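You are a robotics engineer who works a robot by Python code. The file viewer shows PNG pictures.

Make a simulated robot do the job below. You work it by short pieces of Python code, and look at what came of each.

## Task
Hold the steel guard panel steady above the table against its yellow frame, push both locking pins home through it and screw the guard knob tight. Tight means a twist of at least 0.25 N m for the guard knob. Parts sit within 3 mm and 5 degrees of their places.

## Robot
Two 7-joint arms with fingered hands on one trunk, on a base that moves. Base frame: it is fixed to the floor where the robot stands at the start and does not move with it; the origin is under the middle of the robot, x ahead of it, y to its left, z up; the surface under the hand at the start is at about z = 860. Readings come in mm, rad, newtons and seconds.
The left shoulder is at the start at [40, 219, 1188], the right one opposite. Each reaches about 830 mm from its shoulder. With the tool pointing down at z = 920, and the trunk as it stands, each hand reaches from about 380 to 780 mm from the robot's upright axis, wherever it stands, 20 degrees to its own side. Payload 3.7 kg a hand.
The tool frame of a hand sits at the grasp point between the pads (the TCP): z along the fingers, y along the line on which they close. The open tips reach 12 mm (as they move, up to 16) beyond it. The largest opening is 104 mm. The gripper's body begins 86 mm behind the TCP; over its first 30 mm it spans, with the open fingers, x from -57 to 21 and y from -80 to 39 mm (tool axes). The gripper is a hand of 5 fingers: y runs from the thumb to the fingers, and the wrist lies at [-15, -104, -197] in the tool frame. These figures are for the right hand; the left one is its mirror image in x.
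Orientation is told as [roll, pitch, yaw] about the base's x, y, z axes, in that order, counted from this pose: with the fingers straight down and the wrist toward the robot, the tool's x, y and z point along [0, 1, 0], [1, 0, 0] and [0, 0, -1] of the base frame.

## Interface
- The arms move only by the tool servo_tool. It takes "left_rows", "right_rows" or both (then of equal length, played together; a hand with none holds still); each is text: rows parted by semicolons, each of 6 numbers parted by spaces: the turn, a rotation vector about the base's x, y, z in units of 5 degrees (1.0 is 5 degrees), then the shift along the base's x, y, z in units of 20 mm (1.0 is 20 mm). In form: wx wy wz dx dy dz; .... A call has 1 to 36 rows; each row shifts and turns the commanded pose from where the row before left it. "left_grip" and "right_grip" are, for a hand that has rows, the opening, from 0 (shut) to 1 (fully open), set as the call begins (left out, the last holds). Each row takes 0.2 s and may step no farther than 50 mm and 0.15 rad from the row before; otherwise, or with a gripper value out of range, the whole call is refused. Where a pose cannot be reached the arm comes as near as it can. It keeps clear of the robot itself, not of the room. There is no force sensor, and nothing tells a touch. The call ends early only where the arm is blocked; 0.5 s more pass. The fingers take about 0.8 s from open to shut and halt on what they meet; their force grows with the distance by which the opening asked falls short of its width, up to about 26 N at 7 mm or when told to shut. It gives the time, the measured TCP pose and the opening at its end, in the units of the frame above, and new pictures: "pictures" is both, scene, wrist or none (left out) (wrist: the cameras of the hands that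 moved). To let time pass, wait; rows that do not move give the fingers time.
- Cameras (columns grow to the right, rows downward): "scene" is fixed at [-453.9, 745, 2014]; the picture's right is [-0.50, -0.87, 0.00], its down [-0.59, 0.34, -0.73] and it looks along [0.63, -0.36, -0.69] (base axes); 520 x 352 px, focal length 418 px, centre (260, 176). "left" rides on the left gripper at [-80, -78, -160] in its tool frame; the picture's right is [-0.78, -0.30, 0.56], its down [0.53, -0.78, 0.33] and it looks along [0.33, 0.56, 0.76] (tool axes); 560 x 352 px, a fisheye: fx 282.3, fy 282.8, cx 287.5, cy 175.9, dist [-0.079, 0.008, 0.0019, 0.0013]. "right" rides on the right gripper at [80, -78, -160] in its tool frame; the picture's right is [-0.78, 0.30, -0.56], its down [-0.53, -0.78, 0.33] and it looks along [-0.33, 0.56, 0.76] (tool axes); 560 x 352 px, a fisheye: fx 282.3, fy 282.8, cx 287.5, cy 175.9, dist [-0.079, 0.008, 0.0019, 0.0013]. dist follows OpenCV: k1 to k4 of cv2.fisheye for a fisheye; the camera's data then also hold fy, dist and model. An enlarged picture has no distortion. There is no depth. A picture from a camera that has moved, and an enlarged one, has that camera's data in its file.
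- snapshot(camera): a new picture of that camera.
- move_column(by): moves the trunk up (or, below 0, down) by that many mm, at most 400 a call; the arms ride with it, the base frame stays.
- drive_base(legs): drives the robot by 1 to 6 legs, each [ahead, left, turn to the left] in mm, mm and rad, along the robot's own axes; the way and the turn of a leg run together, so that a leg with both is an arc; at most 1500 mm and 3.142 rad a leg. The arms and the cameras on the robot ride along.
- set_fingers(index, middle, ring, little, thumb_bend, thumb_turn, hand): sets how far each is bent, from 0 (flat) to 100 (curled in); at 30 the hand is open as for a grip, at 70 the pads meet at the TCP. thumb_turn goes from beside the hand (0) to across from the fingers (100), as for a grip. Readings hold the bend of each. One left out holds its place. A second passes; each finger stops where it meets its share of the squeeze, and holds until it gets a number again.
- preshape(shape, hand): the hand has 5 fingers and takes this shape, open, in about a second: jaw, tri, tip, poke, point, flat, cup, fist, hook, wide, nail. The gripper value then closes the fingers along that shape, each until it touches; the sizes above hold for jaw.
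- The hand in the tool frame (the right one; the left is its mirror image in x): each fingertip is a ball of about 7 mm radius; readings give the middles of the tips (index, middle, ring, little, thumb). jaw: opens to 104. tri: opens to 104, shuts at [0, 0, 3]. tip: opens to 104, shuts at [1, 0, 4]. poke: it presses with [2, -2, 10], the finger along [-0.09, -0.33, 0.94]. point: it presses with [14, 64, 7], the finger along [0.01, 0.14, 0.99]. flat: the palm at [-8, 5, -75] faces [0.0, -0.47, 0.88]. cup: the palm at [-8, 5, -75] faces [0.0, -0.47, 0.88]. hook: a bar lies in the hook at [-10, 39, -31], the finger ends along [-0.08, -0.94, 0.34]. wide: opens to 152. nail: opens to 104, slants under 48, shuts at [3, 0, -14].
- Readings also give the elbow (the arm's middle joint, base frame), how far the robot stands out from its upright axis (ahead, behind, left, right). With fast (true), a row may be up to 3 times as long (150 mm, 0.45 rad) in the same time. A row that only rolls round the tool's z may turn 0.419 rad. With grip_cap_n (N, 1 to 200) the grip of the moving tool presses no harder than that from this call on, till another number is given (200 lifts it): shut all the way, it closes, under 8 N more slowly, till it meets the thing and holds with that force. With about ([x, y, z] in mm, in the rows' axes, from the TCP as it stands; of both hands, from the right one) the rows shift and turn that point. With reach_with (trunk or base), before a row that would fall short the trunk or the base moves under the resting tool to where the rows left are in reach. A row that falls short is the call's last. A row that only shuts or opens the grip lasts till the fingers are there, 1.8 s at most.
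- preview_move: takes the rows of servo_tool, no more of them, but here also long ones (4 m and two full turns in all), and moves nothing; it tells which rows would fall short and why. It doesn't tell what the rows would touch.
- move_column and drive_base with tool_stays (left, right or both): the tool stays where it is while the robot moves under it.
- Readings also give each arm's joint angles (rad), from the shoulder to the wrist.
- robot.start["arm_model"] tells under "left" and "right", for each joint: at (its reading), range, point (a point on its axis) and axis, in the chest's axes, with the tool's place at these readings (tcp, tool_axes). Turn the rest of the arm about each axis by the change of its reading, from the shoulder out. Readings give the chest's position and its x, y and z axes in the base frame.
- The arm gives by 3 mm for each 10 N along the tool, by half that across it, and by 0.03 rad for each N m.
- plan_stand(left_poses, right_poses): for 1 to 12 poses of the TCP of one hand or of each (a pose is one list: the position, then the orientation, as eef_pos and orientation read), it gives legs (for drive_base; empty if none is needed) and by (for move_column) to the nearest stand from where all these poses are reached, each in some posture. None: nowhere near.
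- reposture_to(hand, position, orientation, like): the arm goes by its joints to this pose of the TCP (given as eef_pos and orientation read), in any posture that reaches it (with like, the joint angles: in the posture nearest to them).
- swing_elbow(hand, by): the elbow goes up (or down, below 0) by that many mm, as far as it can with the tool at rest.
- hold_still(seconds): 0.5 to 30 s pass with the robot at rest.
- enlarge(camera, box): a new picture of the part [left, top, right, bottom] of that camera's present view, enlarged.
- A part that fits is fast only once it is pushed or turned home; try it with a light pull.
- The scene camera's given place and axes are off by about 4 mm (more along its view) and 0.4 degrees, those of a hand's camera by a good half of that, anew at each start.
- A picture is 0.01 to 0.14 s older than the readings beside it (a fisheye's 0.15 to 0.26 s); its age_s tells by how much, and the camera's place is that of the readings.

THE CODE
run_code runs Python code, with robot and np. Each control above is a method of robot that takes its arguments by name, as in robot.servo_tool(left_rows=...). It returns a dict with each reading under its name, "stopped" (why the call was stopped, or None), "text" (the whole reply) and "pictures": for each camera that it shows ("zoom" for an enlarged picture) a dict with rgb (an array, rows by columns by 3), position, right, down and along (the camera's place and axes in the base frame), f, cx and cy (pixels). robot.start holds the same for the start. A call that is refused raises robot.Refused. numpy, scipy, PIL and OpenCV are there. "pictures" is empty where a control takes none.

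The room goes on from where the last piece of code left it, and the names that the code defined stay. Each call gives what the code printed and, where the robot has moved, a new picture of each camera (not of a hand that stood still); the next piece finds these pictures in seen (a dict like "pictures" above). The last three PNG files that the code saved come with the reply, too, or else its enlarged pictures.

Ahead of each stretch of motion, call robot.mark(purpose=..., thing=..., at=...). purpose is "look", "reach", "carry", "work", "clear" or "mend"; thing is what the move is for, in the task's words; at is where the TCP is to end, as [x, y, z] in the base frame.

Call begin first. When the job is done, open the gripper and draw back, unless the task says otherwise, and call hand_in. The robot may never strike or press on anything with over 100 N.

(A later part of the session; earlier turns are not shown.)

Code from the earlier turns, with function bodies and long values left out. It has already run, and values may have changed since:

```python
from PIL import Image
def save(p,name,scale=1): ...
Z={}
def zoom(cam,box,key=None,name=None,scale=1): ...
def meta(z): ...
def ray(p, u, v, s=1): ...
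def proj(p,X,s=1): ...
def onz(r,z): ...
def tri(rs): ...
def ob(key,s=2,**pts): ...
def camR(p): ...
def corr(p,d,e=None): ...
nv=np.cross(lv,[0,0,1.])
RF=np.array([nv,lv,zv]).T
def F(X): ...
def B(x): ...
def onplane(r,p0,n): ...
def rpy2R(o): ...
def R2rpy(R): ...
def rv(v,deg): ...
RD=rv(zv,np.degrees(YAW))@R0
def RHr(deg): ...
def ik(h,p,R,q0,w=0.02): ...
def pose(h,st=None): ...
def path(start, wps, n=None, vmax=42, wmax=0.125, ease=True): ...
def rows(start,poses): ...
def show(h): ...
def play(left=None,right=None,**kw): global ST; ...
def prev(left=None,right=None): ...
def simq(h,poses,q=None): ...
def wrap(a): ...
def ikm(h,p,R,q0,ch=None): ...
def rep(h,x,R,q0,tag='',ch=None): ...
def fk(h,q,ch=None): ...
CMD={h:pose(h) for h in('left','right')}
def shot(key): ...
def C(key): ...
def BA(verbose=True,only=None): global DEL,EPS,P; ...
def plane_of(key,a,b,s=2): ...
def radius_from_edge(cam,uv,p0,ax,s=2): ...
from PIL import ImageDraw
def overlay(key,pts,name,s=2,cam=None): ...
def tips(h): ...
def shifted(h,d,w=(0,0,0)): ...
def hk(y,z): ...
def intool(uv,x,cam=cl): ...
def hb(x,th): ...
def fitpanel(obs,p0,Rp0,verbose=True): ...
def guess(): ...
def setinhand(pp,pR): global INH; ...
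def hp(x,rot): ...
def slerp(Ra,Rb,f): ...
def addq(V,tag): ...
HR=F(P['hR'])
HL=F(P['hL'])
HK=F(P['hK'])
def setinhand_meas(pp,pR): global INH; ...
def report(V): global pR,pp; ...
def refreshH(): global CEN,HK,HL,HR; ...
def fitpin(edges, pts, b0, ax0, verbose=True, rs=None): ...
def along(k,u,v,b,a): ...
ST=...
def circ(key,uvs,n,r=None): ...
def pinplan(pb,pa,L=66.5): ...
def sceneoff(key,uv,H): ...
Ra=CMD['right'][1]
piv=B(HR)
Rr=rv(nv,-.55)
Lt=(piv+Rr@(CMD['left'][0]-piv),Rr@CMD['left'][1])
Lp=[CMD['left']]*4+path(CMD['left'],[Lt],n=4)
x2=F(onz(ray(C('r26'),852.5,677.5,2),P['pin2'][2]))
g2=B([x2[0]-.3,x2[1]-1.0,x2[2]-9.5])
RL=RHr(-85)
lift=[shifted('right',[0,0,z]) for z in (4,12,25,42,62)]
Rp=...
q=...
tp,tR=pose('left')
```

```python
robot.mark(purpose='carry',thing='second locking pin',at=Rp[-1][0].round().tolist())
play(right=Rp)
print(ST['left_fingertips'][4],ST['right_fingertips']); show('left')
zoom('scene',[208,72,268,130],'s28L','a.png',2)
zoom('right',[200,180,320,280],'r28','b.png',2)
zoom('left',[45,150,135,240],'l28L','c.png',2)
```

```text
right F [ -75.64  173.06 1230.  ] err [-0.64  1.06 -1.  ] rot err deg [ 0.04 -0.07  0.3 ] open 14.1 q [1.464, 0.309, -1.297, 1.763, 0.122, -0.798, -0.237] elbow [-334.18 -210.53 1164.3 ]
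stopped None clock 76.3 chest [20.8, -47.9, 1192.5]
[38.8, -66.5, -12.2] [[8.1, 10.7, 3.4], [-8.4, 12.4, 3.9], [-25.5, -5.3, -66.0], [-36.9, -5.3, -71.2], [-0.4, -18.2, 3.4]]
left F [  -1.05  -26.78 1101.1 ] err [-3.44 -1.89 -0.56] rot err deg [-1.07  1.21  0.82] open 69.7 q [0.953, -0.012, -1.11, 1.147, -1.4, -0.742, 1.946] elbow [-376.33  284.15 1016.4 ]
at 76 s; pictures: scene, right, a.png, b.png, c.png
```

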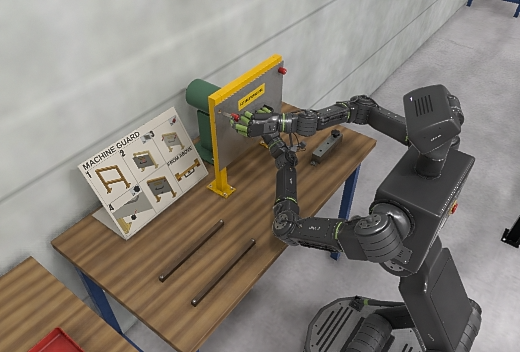

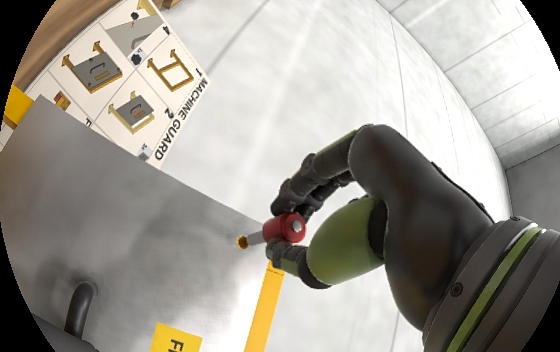

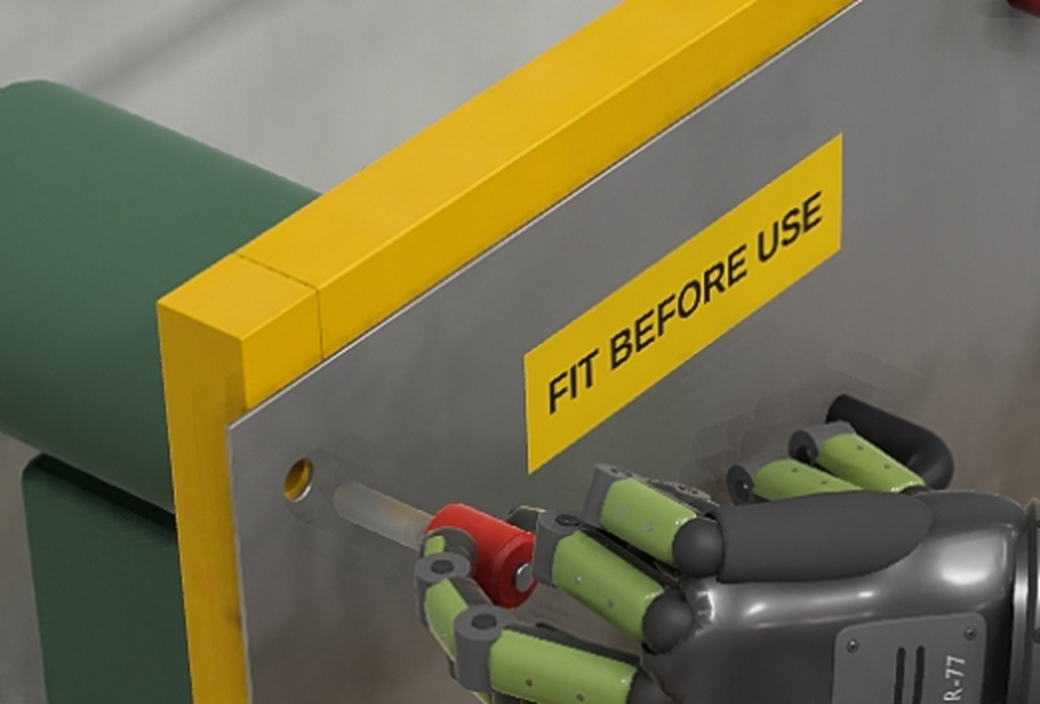

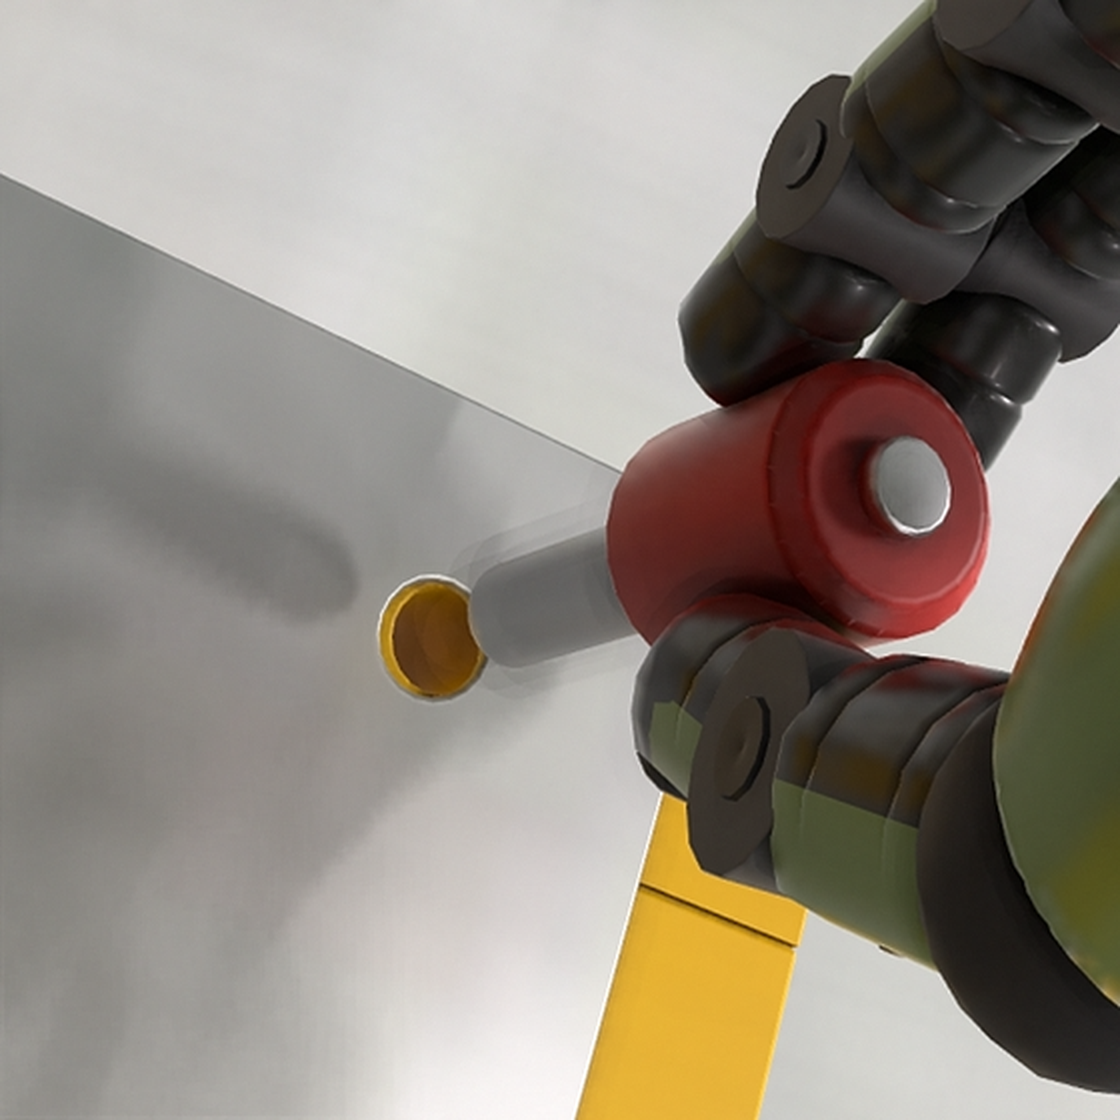

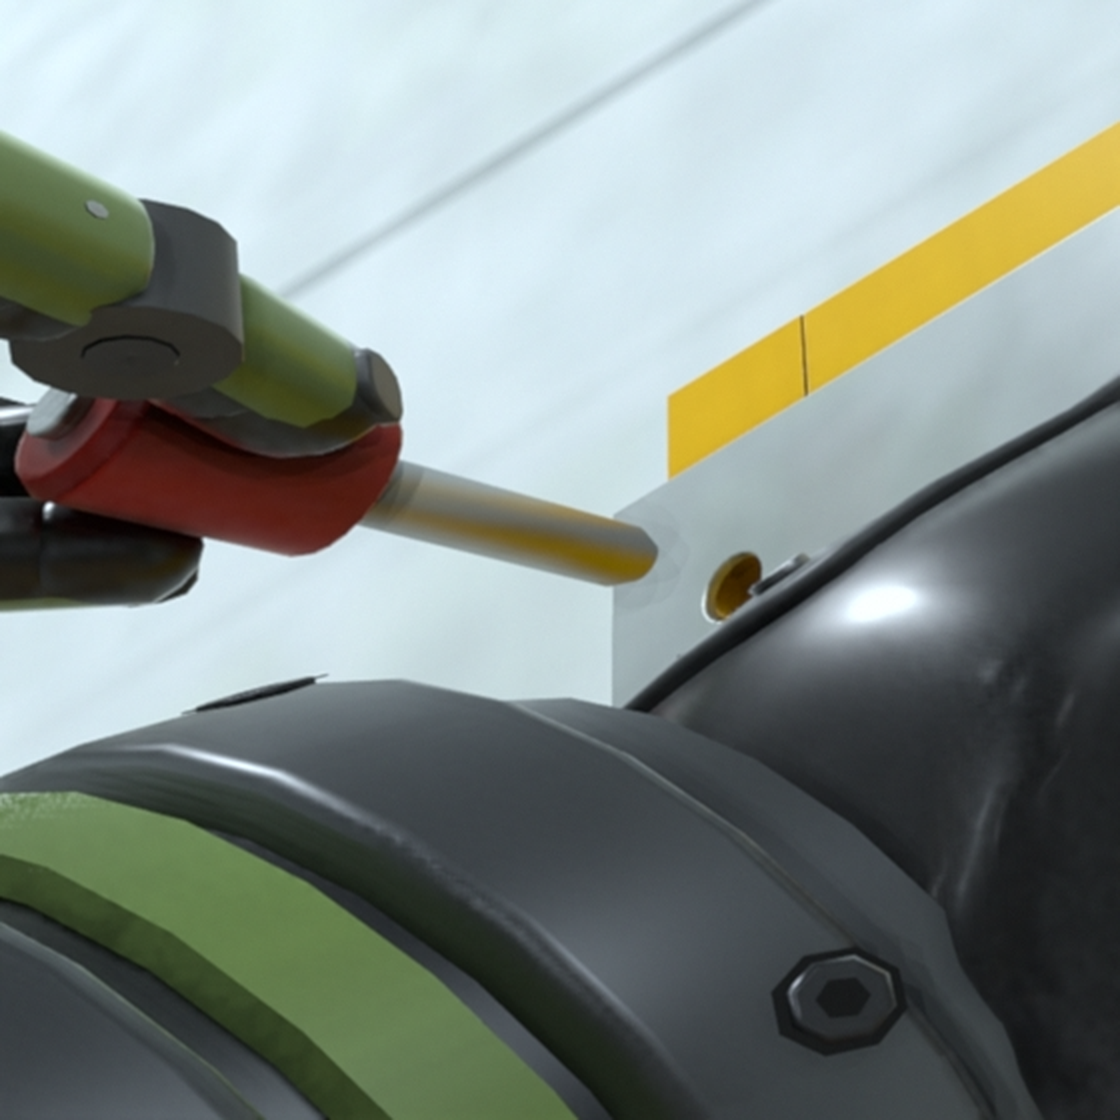

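```python
ob('s28L',q28hL=(299,478.5),topLj=(317,292),topLL=(243,340),q28labTL=(524,354),q28btn=(524.5,577))
ob('r28',q28hL=(434.5,637.5),topLj=(796,947),q28btn=(912,485))
ob('l28L',q28hL=(733,587.5),topLj=(802,316),topLL=(668,396))
BA(only=['hL','q28hL','q28btn','topLj']); refreshH()
npn=F(P['q28hL'])[0]
print('panel rim',circ('r28',[(377,630),(395,590),(430,574),(400,688),(438,701),(475,684)],npn))
print('frame rim',circ('r28',[(391,640),(402,602),(432,584),(410,683),(440,695),(470,678)],npn+2,5.25))
tp,tR=pose('right')
ED=[('l28L','s',410,462),('l28L','s',610,518),('l28L','s',372,529),('l28L','s',590,582),('r28','s',600,528),('r28','s',510,559),('r28','s',628,636),('r28','s',530,665),('r28','h',680,423),('r28','h',780,378),('s28L','s',365,486),('s28L','s',425,513),('s28L','s',348,519),('s28L','s',408,546),('l28L','h',100,514),('l28L','h',280,552)]
pb,pa=fitpin(ED,[('r28',0,912,485),('s28L',0,524.5,577)],tp-10*tR[:,2],tR[:,2],rs=4.9)
for s in (27,50,66.5): print(s,F(pb+s*pa)-F(P['q28hL']),F(pb+s*pa)-HL)
def rings(key,rs,name):
    cam=C(key); im=Image.fromarray(Z[key]['rgb']); im=im.resize((im.width*2,im.height*2),Image.LANCZOS); d=ImageDraw.Draw(im)
    for c0,ax,r in rs:
        e1=np.cross(ax,[.3,.1,1]);e1/=np.linalg.norm(e1);e2=np.cross(ax,e1)
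        d.line([tuple(proj(cam,c0+r*(np.cos(t)*e1+np.sin(t)*e2),2)) for t in np.linspace(0,2*np.pi,40)],fill=(0,255,255))
    im.save(name)
def pinrings(): return [(pb,pa,3.6),(pb+27*pa,pa,10.8),(pb+62.5*pa,pa,4.9),(pb+66.5*pa,pa,2.8),(P['hL'],nv,5.25)]
rings('s28L',pinrings(),'a.png');rings('r28',pinrings(),'b.png');rings('l28L',pinrings(),'c.png')
```

```text
[[-5.24  1.2  11.59  0.17 -0.16 -0.43]
 [-1.67  1.8  -1.46  0.09  0.24  0.05]
 [-4.68 -0.33  0.    0.04 -0.13 -0.11]]
l [0.02 0.16 0.03] [-0.04 -0.01  0.02]
l [-0.85 -0.12 -0.41] [-0.03  0.1   0.  ]
l [-0.03  0.67  0.07] [0.09 0.02 0.03]
l [-0.28 -0.05 -1.2 ] [-0.    0.12  0.01]
l [0.08 0.48 0.31] [ 0.09 -0.03  0.07]
l [-0.24 -0.52  0.15] [ 0.05 -0.05 -0.06]
l [-0.53 -0.26 -0.12] [-0.19 -0.01 -0.06]
l [ 0.19 -0.25 -0.14] [ 0.05  0.06 -0.02]
l [-0.51 -0.2   0.38] [ 0.01 -0.13 -0.03]
l [-0.01 -0.1   0.13] [ 0.03 -0.02 -0.  ]
r [-0.    0.51 -0.64] [0.08 0.05 0.01]
r [0.17 0.36 0.29] [-0.   -0.05  0.02]
r [ 0.22 -0.38  0.42] [ 0.04 -0.   -0.03]
r [-0.05 -0.02  0.27] [ 0.02 -0.    0.01]
r [ 0.29  0.15 -0.05] [ 0.04 -0.03  0.  ]
r [0.66 0.08 0.46] [-0.02 -0.06  0.02]
r [ 0.04  0.38 -0.09] [-0.02 -0.01  0.02]
r [ 0.24 -0.45  0.17] [ 0.05 -0.01 -0.05]
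r [-0.16  0.04  0.06] [-0.02 -0.03  0.02]
r [ 0.56 -0.38 -0.82] [-0.01  0.11 -0.06]
rms 0.3082198415764191 [('r_frame', 'tip', array([-0.9,  1.4])), ('r_panel', 'topRj', array([ 0.1, -1.4])), ('r20w', 'q20labBL', array([-1. , -0.6]))]
hL [  -3.91  173.43 1230.13]
q28btn [ -84.76  173.98 1230.88]
q28hL [  -6.13  172.88 1228.23]
topLj [  -4.17  158.44 1279.08]
panel rim [ 172.94 1228.21    6.33]
frame rim [ 173.46 1229.32    5.  ]
res [ 0.03 -0.15  0.03  0.19  0.09  0.19  0.05  0.18  0.19  0.54  0.09 -0.02 -0.19 -0.14 -0.28 -0.43 -0.14  0.09  0.04 -0.13 -0.09 -0.11  0.12  0.08] radii [ 4.94 10.97]
button F [ -84.76  173.95 1231.04] axis [ 1.    0.01 -0.01] in tool [-0.96  1.02 -9.12] [ 0.01 -0.    1.  ]
27 [-51.63   1.22   2.6 ] [-53.85   0.66   0.7 ]
50 [-28.64   1.34   2.42] [-30.85   0.78   0.52]
66.5 [-12.14   1.43   2.29] [-14.35   0.87   0.39]
at 76 s; pictures: a.png, b.png, c.png
```

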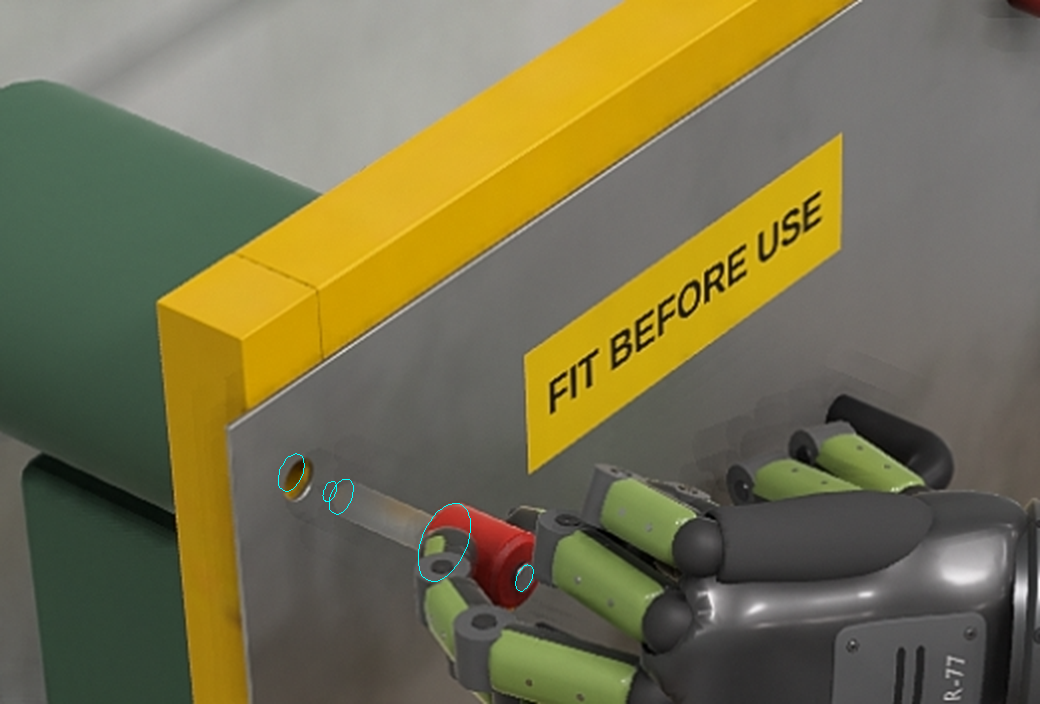

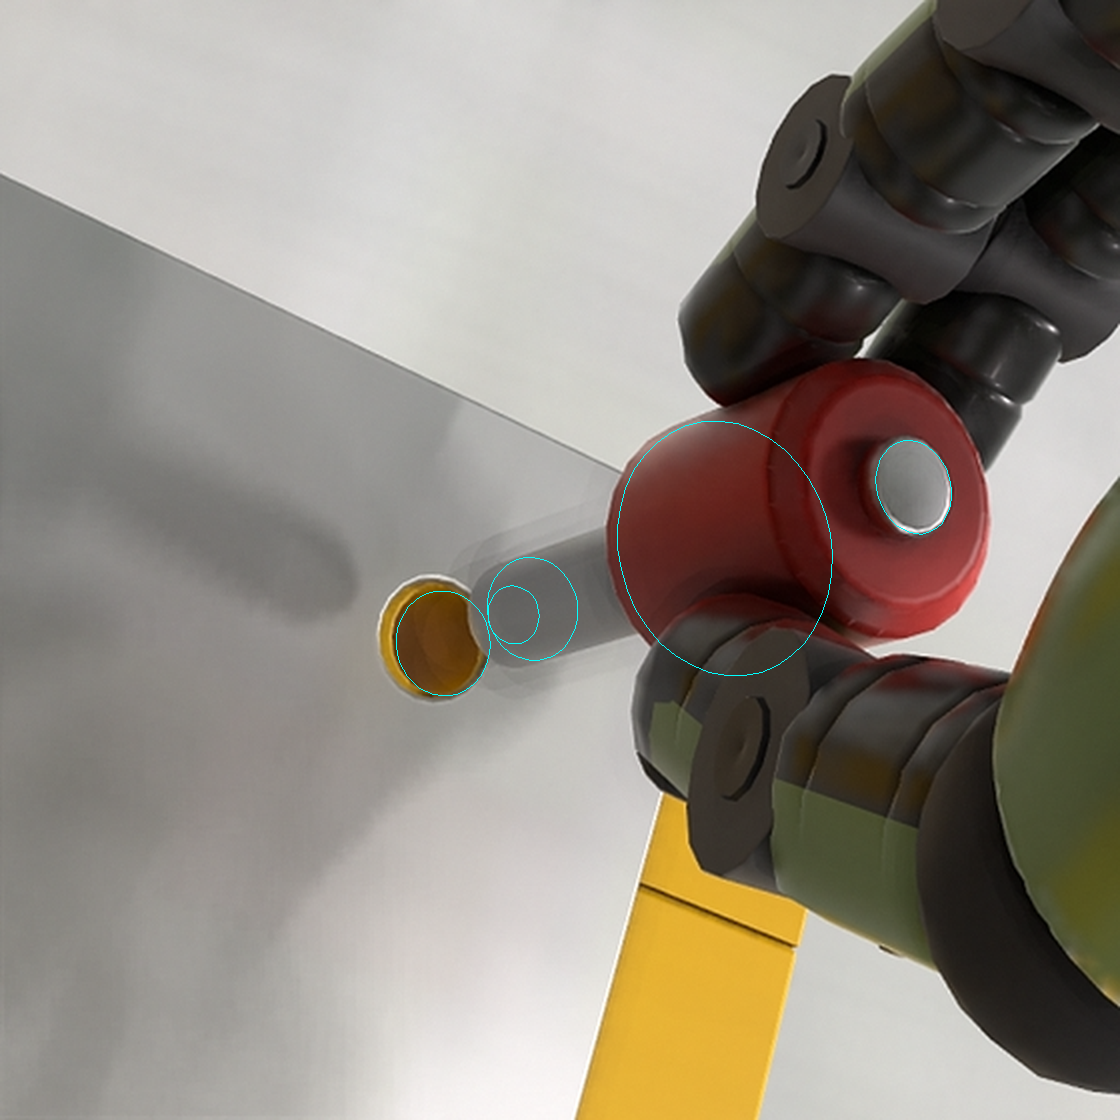

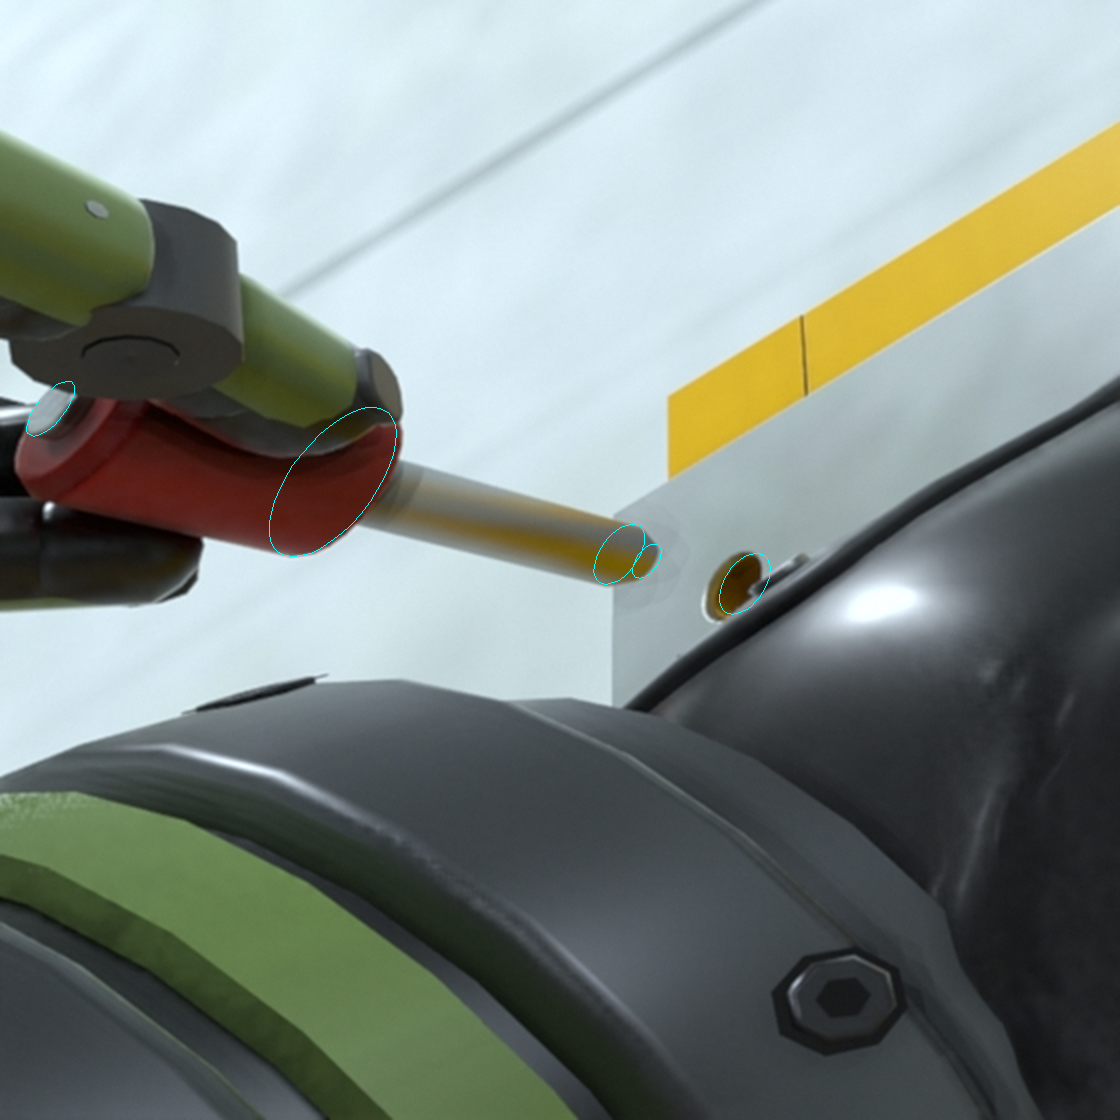

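```python
pb,pa=fitpin(ED,[('r28',0,912,485),('s28L',0,524.5,577),('r28',62,515,614),('l28L',62,616,553),('s28L',62,348,501),('r28',27.3,715,551)],tp-10*tR[:,2],tR[:,2],rs=4.9)
for s in (27,50,66): print(s,F(pb+s*pa)-F(P['q28hL']),F(pb+s*pa)-np.array([npn,173.46,1229.4]))
```

```text
res [ 0.16  0.07 -0.1  -0.07  0.22  0.35 -0.17 -0.13  0.25  0.59  0.26  0.09 -0.3  -0.21 -0.29 -0.53 -0.21  0.21 -0.04 -0.02 -0.32  0.17 -0.21  0.24 -0.01  0.36
 -0.34  0.38  0.08  0.34 -0.09 -0.12  0.24 -0.17  0.06  0.07] radii [ 4.92 10.93]
button F [ -85.14  173.86 1230.97] axis [ 1.   -0.02 -0.03] in tool [-0.9   0.93 -9.5 ] [ 0.03 -0.03  1.  ]
27 [-52.03   0.5    1.86] [-52.03  -0.08   0.69]
50 [-29.05   0.1    1.12] [-29.05  -0.49  -0.06]
66 [-13.06  -0.19   0.59] [-13.06  -0.77  -0.58]
at 76 s; pictures: none, as the robot has not moved
```

```python
plan=pinplan(pb,pa,66); hole=np.array([npn,173.2,1229.1])
Rp=[plan(hole,d) for d in (-10,-6.5,-3.5,-1,1.5,4,7,10,13)]
print(F(CMD['right'][0]),F(Rp[0][0]),F(Rp[-1][0]))
piv=B(HR); Rr=rv(nv,.2); Lt=(piv+Rr@(CMD['left'][0]-piv),Rr@CMD['left'][1])
robot.mark(purpose='work',thing='second locking pin',at=plan(hole,39)[0].round().tolist())
play(left=[Lt],right=Rp)
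print(ST['left_fingertips'][4],ST['right_fingertips'])
zoom('scene',[208,72,268,130],'s29L','a.png',2)
zoom('right',[200,180,320,280],'r29','b.png',2)
zoom('left',[45,150,135,240],'l29L','c.png',2)
```

```text
[ -75.  172. 1231.] [ -71.96  171.52 1229.46] [ -48.96  171.52 1229.46]
left F [  -1.06  -26.56 1101.3 ] err [-3.45 -2.12 -0.85] rot err deg [-1.02  1.3   0.87] open 69.7 q [0.953, -0.01, -1.108, 1.152, -1.396, -0.738, 1.939] elbow [-378.46  283.76 1015.3 ]
right F [ -48.1   173.28 1228.3 ] err [ 0.86  1.76 -1.16] rot err deg [0.06 0.14 0.34] open 14.4 q [1.45, 0.304, -1.295, 1.66, 0.093, -0.668, -0.248] elbow [-336.53 -208.65 1159.3 ]
stopped None clock 79.3 chest [20.9, -47.7, 1192.5]
[38.8, -66.5, -12.2] [[8.1, 10.7, 3.4], [-8.4, 12.4, 3.9], [-25.5, -5.3, -66.0], [-36.9, -5.3, -71.2], [0.0, -18.4, 2.2]]
at 79 s; pictures: scene, right, a.png, b.png, c.png
```

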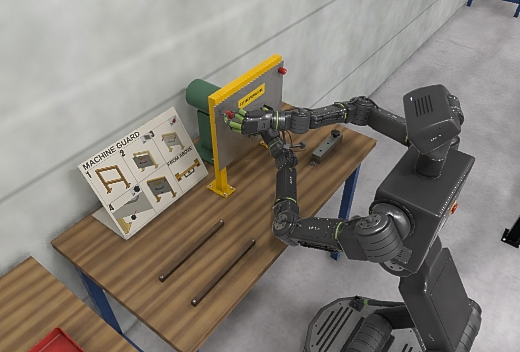

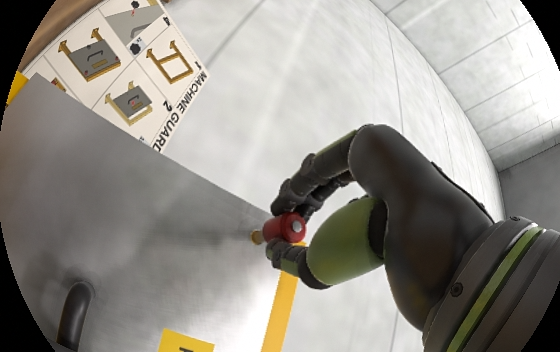

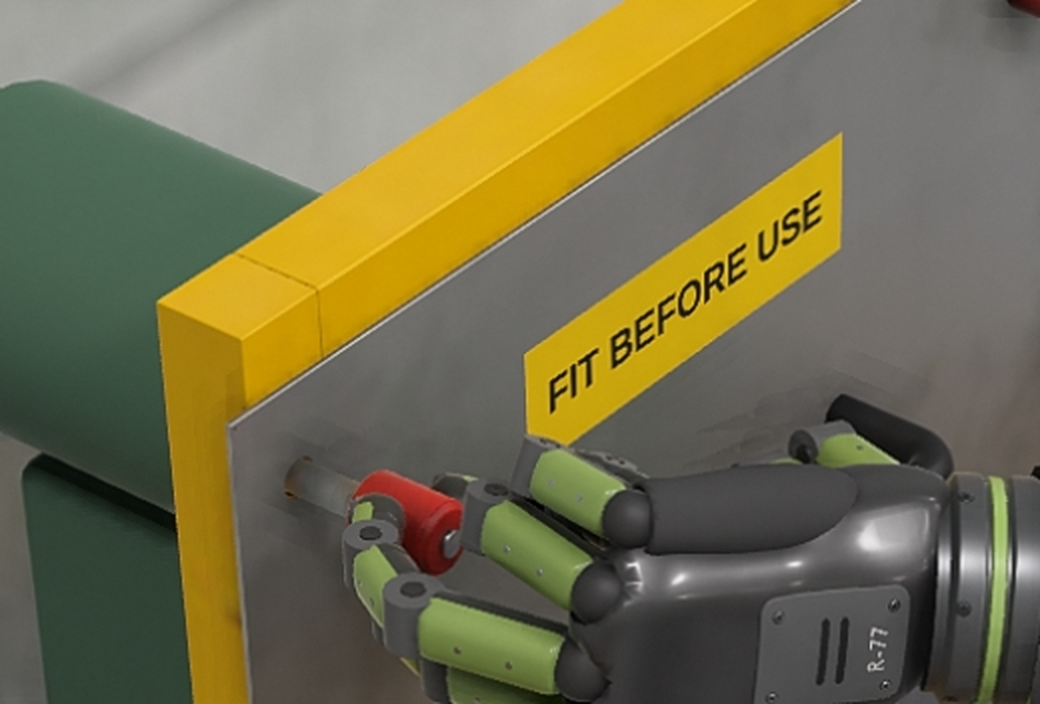

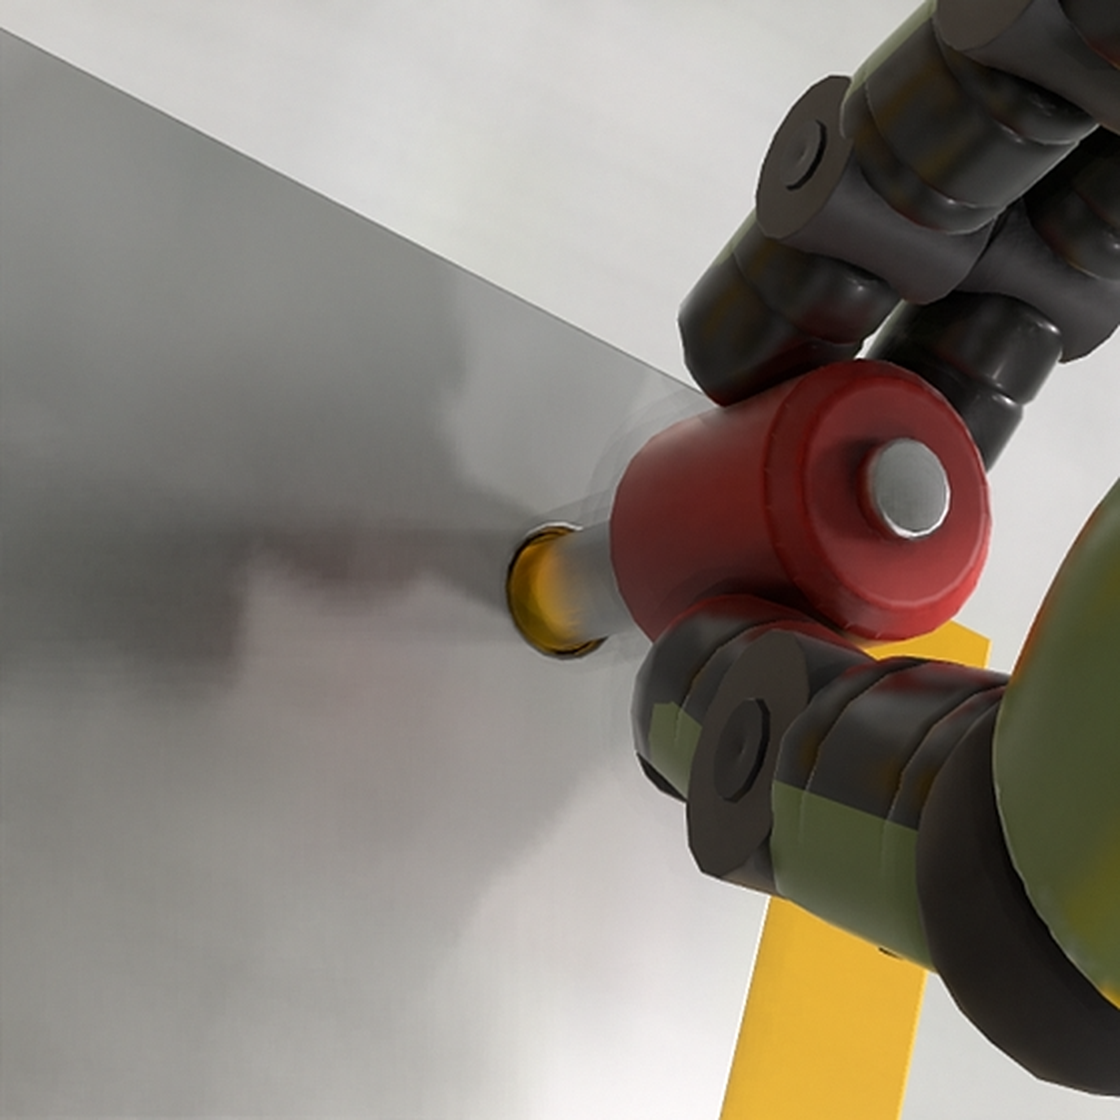

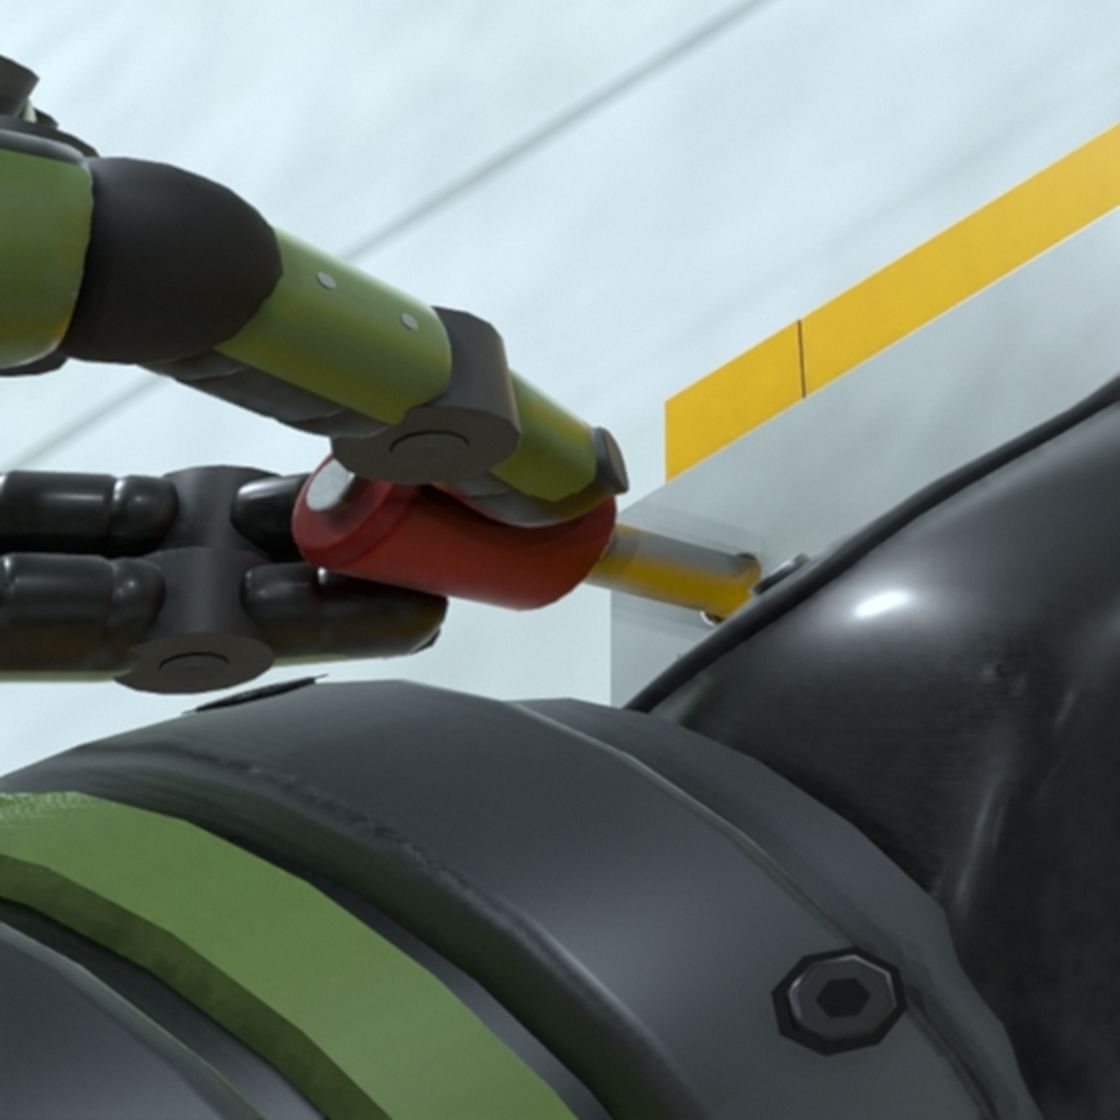

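```python
Rp=[plan(hole,d) for d in (17,22,27,32,35.5,38,40.5,42.5,44,44)]
print(F(CMD['right'][0]),F(Rp[0][0]),F(Rp[-1][0]))
play(right=Rp,grip_cap_n=20)
print(ST['left_fingertips'][4],ST['right_fingertips'])
zoom('scene',[208,72,268,130],'s30L','a.png',2)
zoom('right',[200,180,320,280],'r30','b.png',2)
zoom('left',[45,150,135,240],'l30L','c.png',2)
```

```text
[ -48.96  171.52 1229.46] [ -44.96  171.52 1229.46] [ -17.96  171.52 1229.46]
right F [ -23.88  173.4  1229.4 ] err [-5.92  1.88 -0.06] rot err deg [0.05 0.26 0.47] open 10.9 q [1.461, 0.271, -1.3, 1.534, 0.108, -0.574, -0.264] elbow [-331.77 -199.38 1163.8 ]
stopped None clock 81.4 chest [19.3, -50.2, 1191.9]
[38.8, -66.5, -12.2] [[8.0, 10.0, 4.3], [-9.6, 10.5, 3.6], [-25.4, -4.3, -66.0], [-36.9, -5.3, -71.2], [1.1, -17.1, 4.1]]
at 81 s; pictures: scene, right, a.png, b.png, c.png
```

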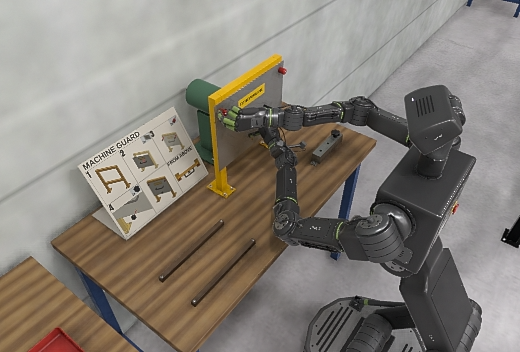

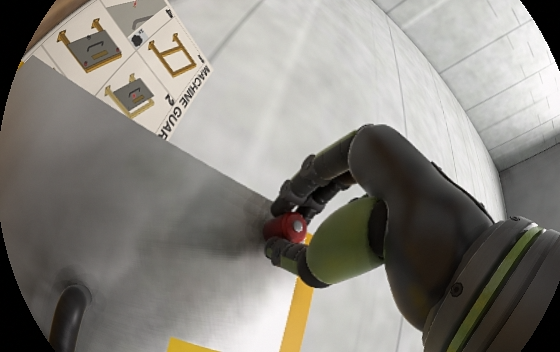

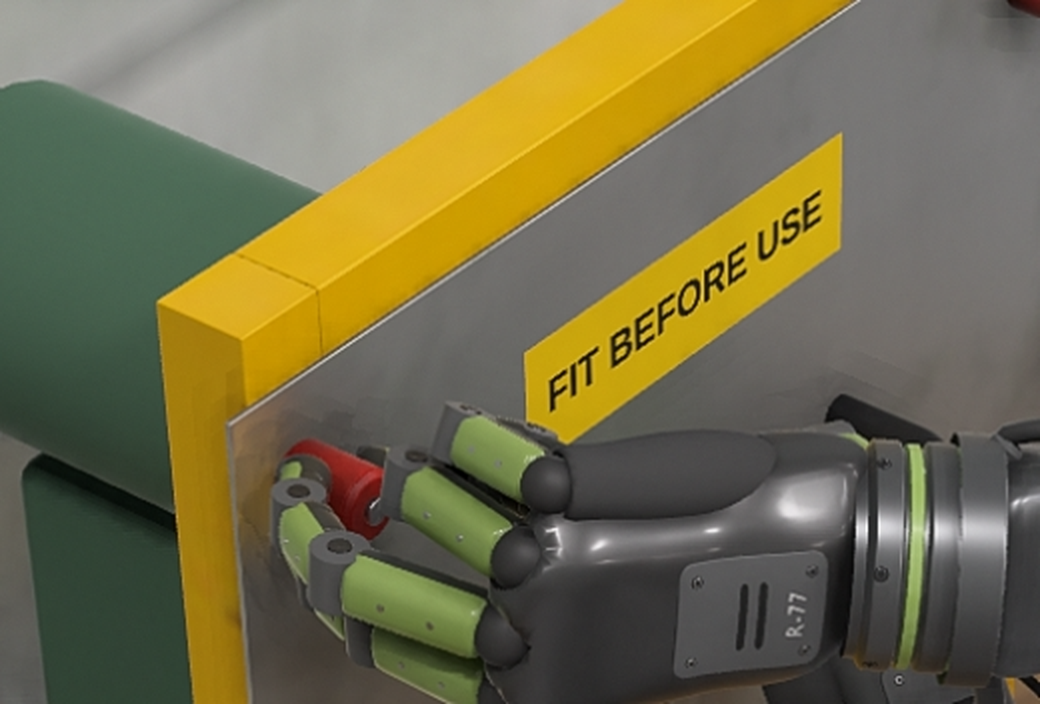

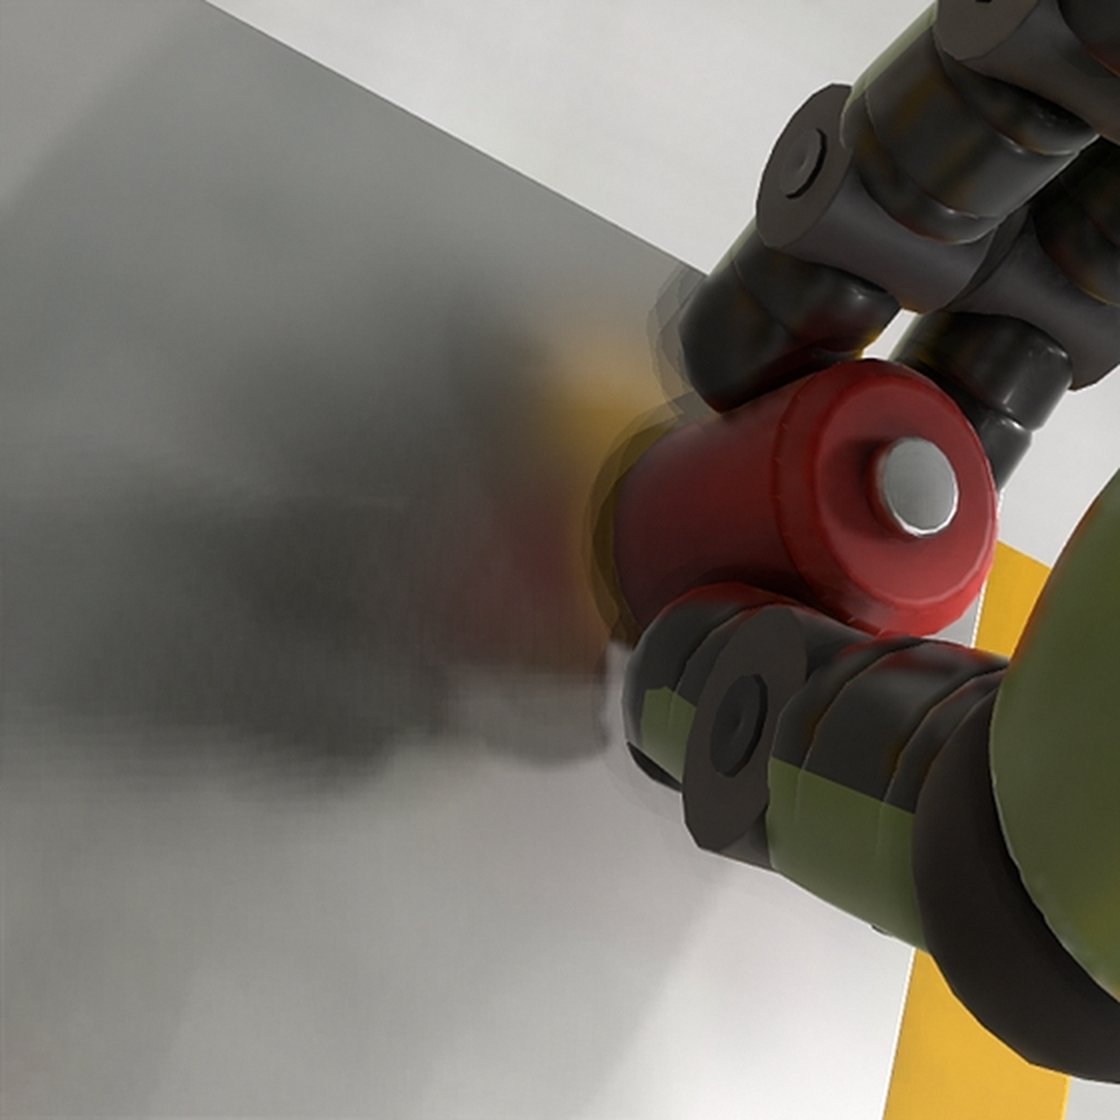

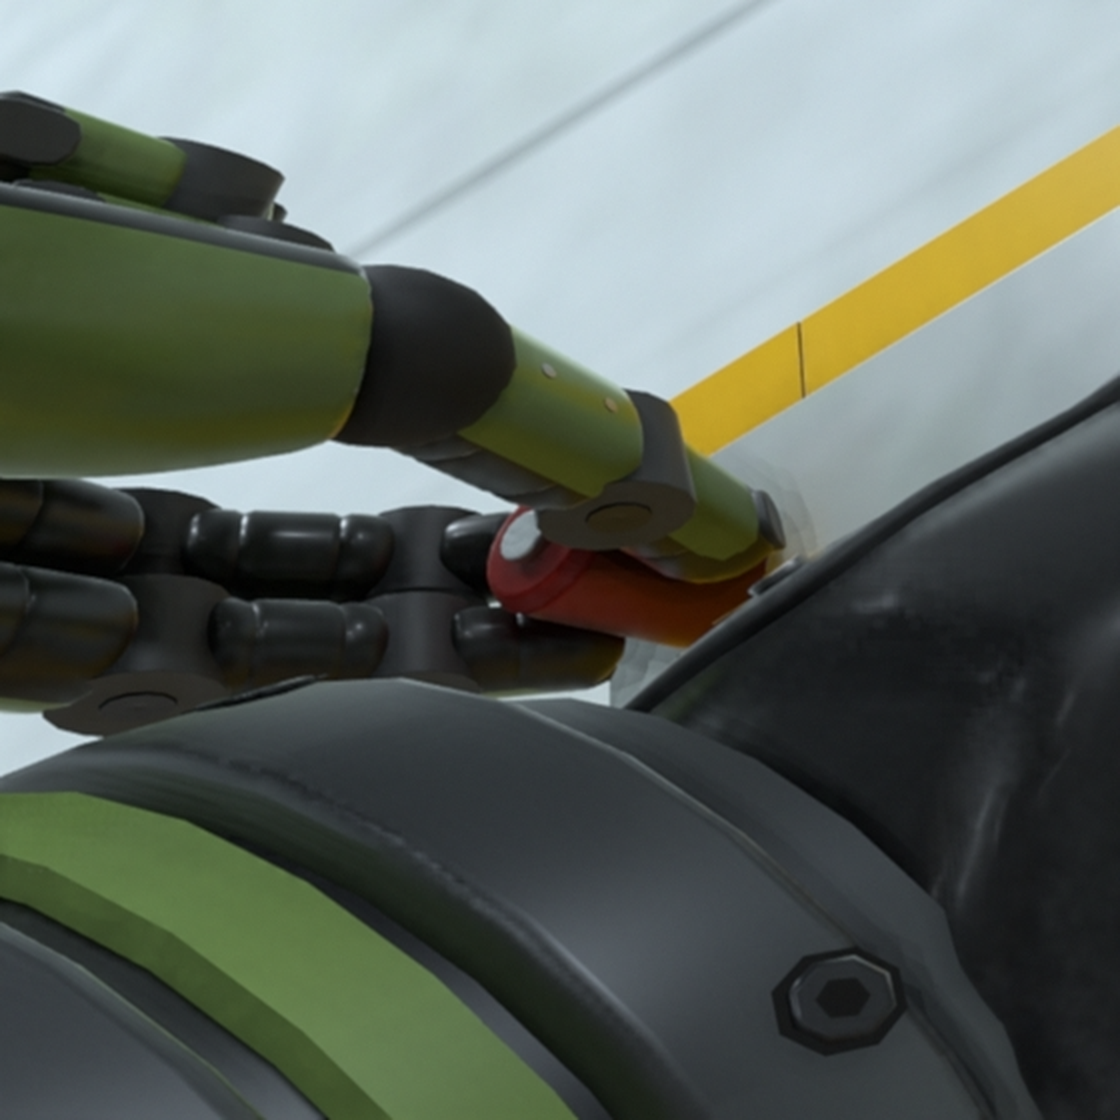

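```python
def btn(*o): X,e=tri([ray(C(k),u+.5,v+.5,2) for k,u,v in o]); print('button',F(X),e,'stands out',npn-F(X)[0])
btn(('s30L',375,512),('r30',920,486),('l30L',520,535))
zoom('left',[330,0,400,70],'l30r')
play(right=[plan(hole,d) for d in (41,38,36,34.5,34.5)],grip_cap_n=8)
print(ST['right_fingertips'])
zoom('scene',[208,72,268,130],'s31L','a.png',2)
zoom('right',[200,180,320,280],'r31','b.png',2)
zoom('left',[330,0,400,70],'l31r','c.png',2)
```

```text
button [ -34.33  174.13 1230.42] [0.2, 1.5, 1.6] stands out 28.20439756888151
right F [ -23.84  171.97 1229.4 ] err [ 3.62  0.45 -0.06] rot err deg [0.12 0.14 0.06] open 10.9 q [1.459, 0.279, -1.295, 1.56, 0.103, -0.597, -0.264] elbow [-333.65 -199.44 1161.1 ]
stopped None clock 82.5 chest [21.9, -47.6, 1192.8]
[[8.9, 12.6, 5.0], [-9.2, 12.2, 5.1], [-25.4, -4.3, -66.0], [-36.9, -5.3, -71.2], [1.1, -17.1, 4.1]]
at 83 s; pictures: scene, a.png, b.png, c.png
```

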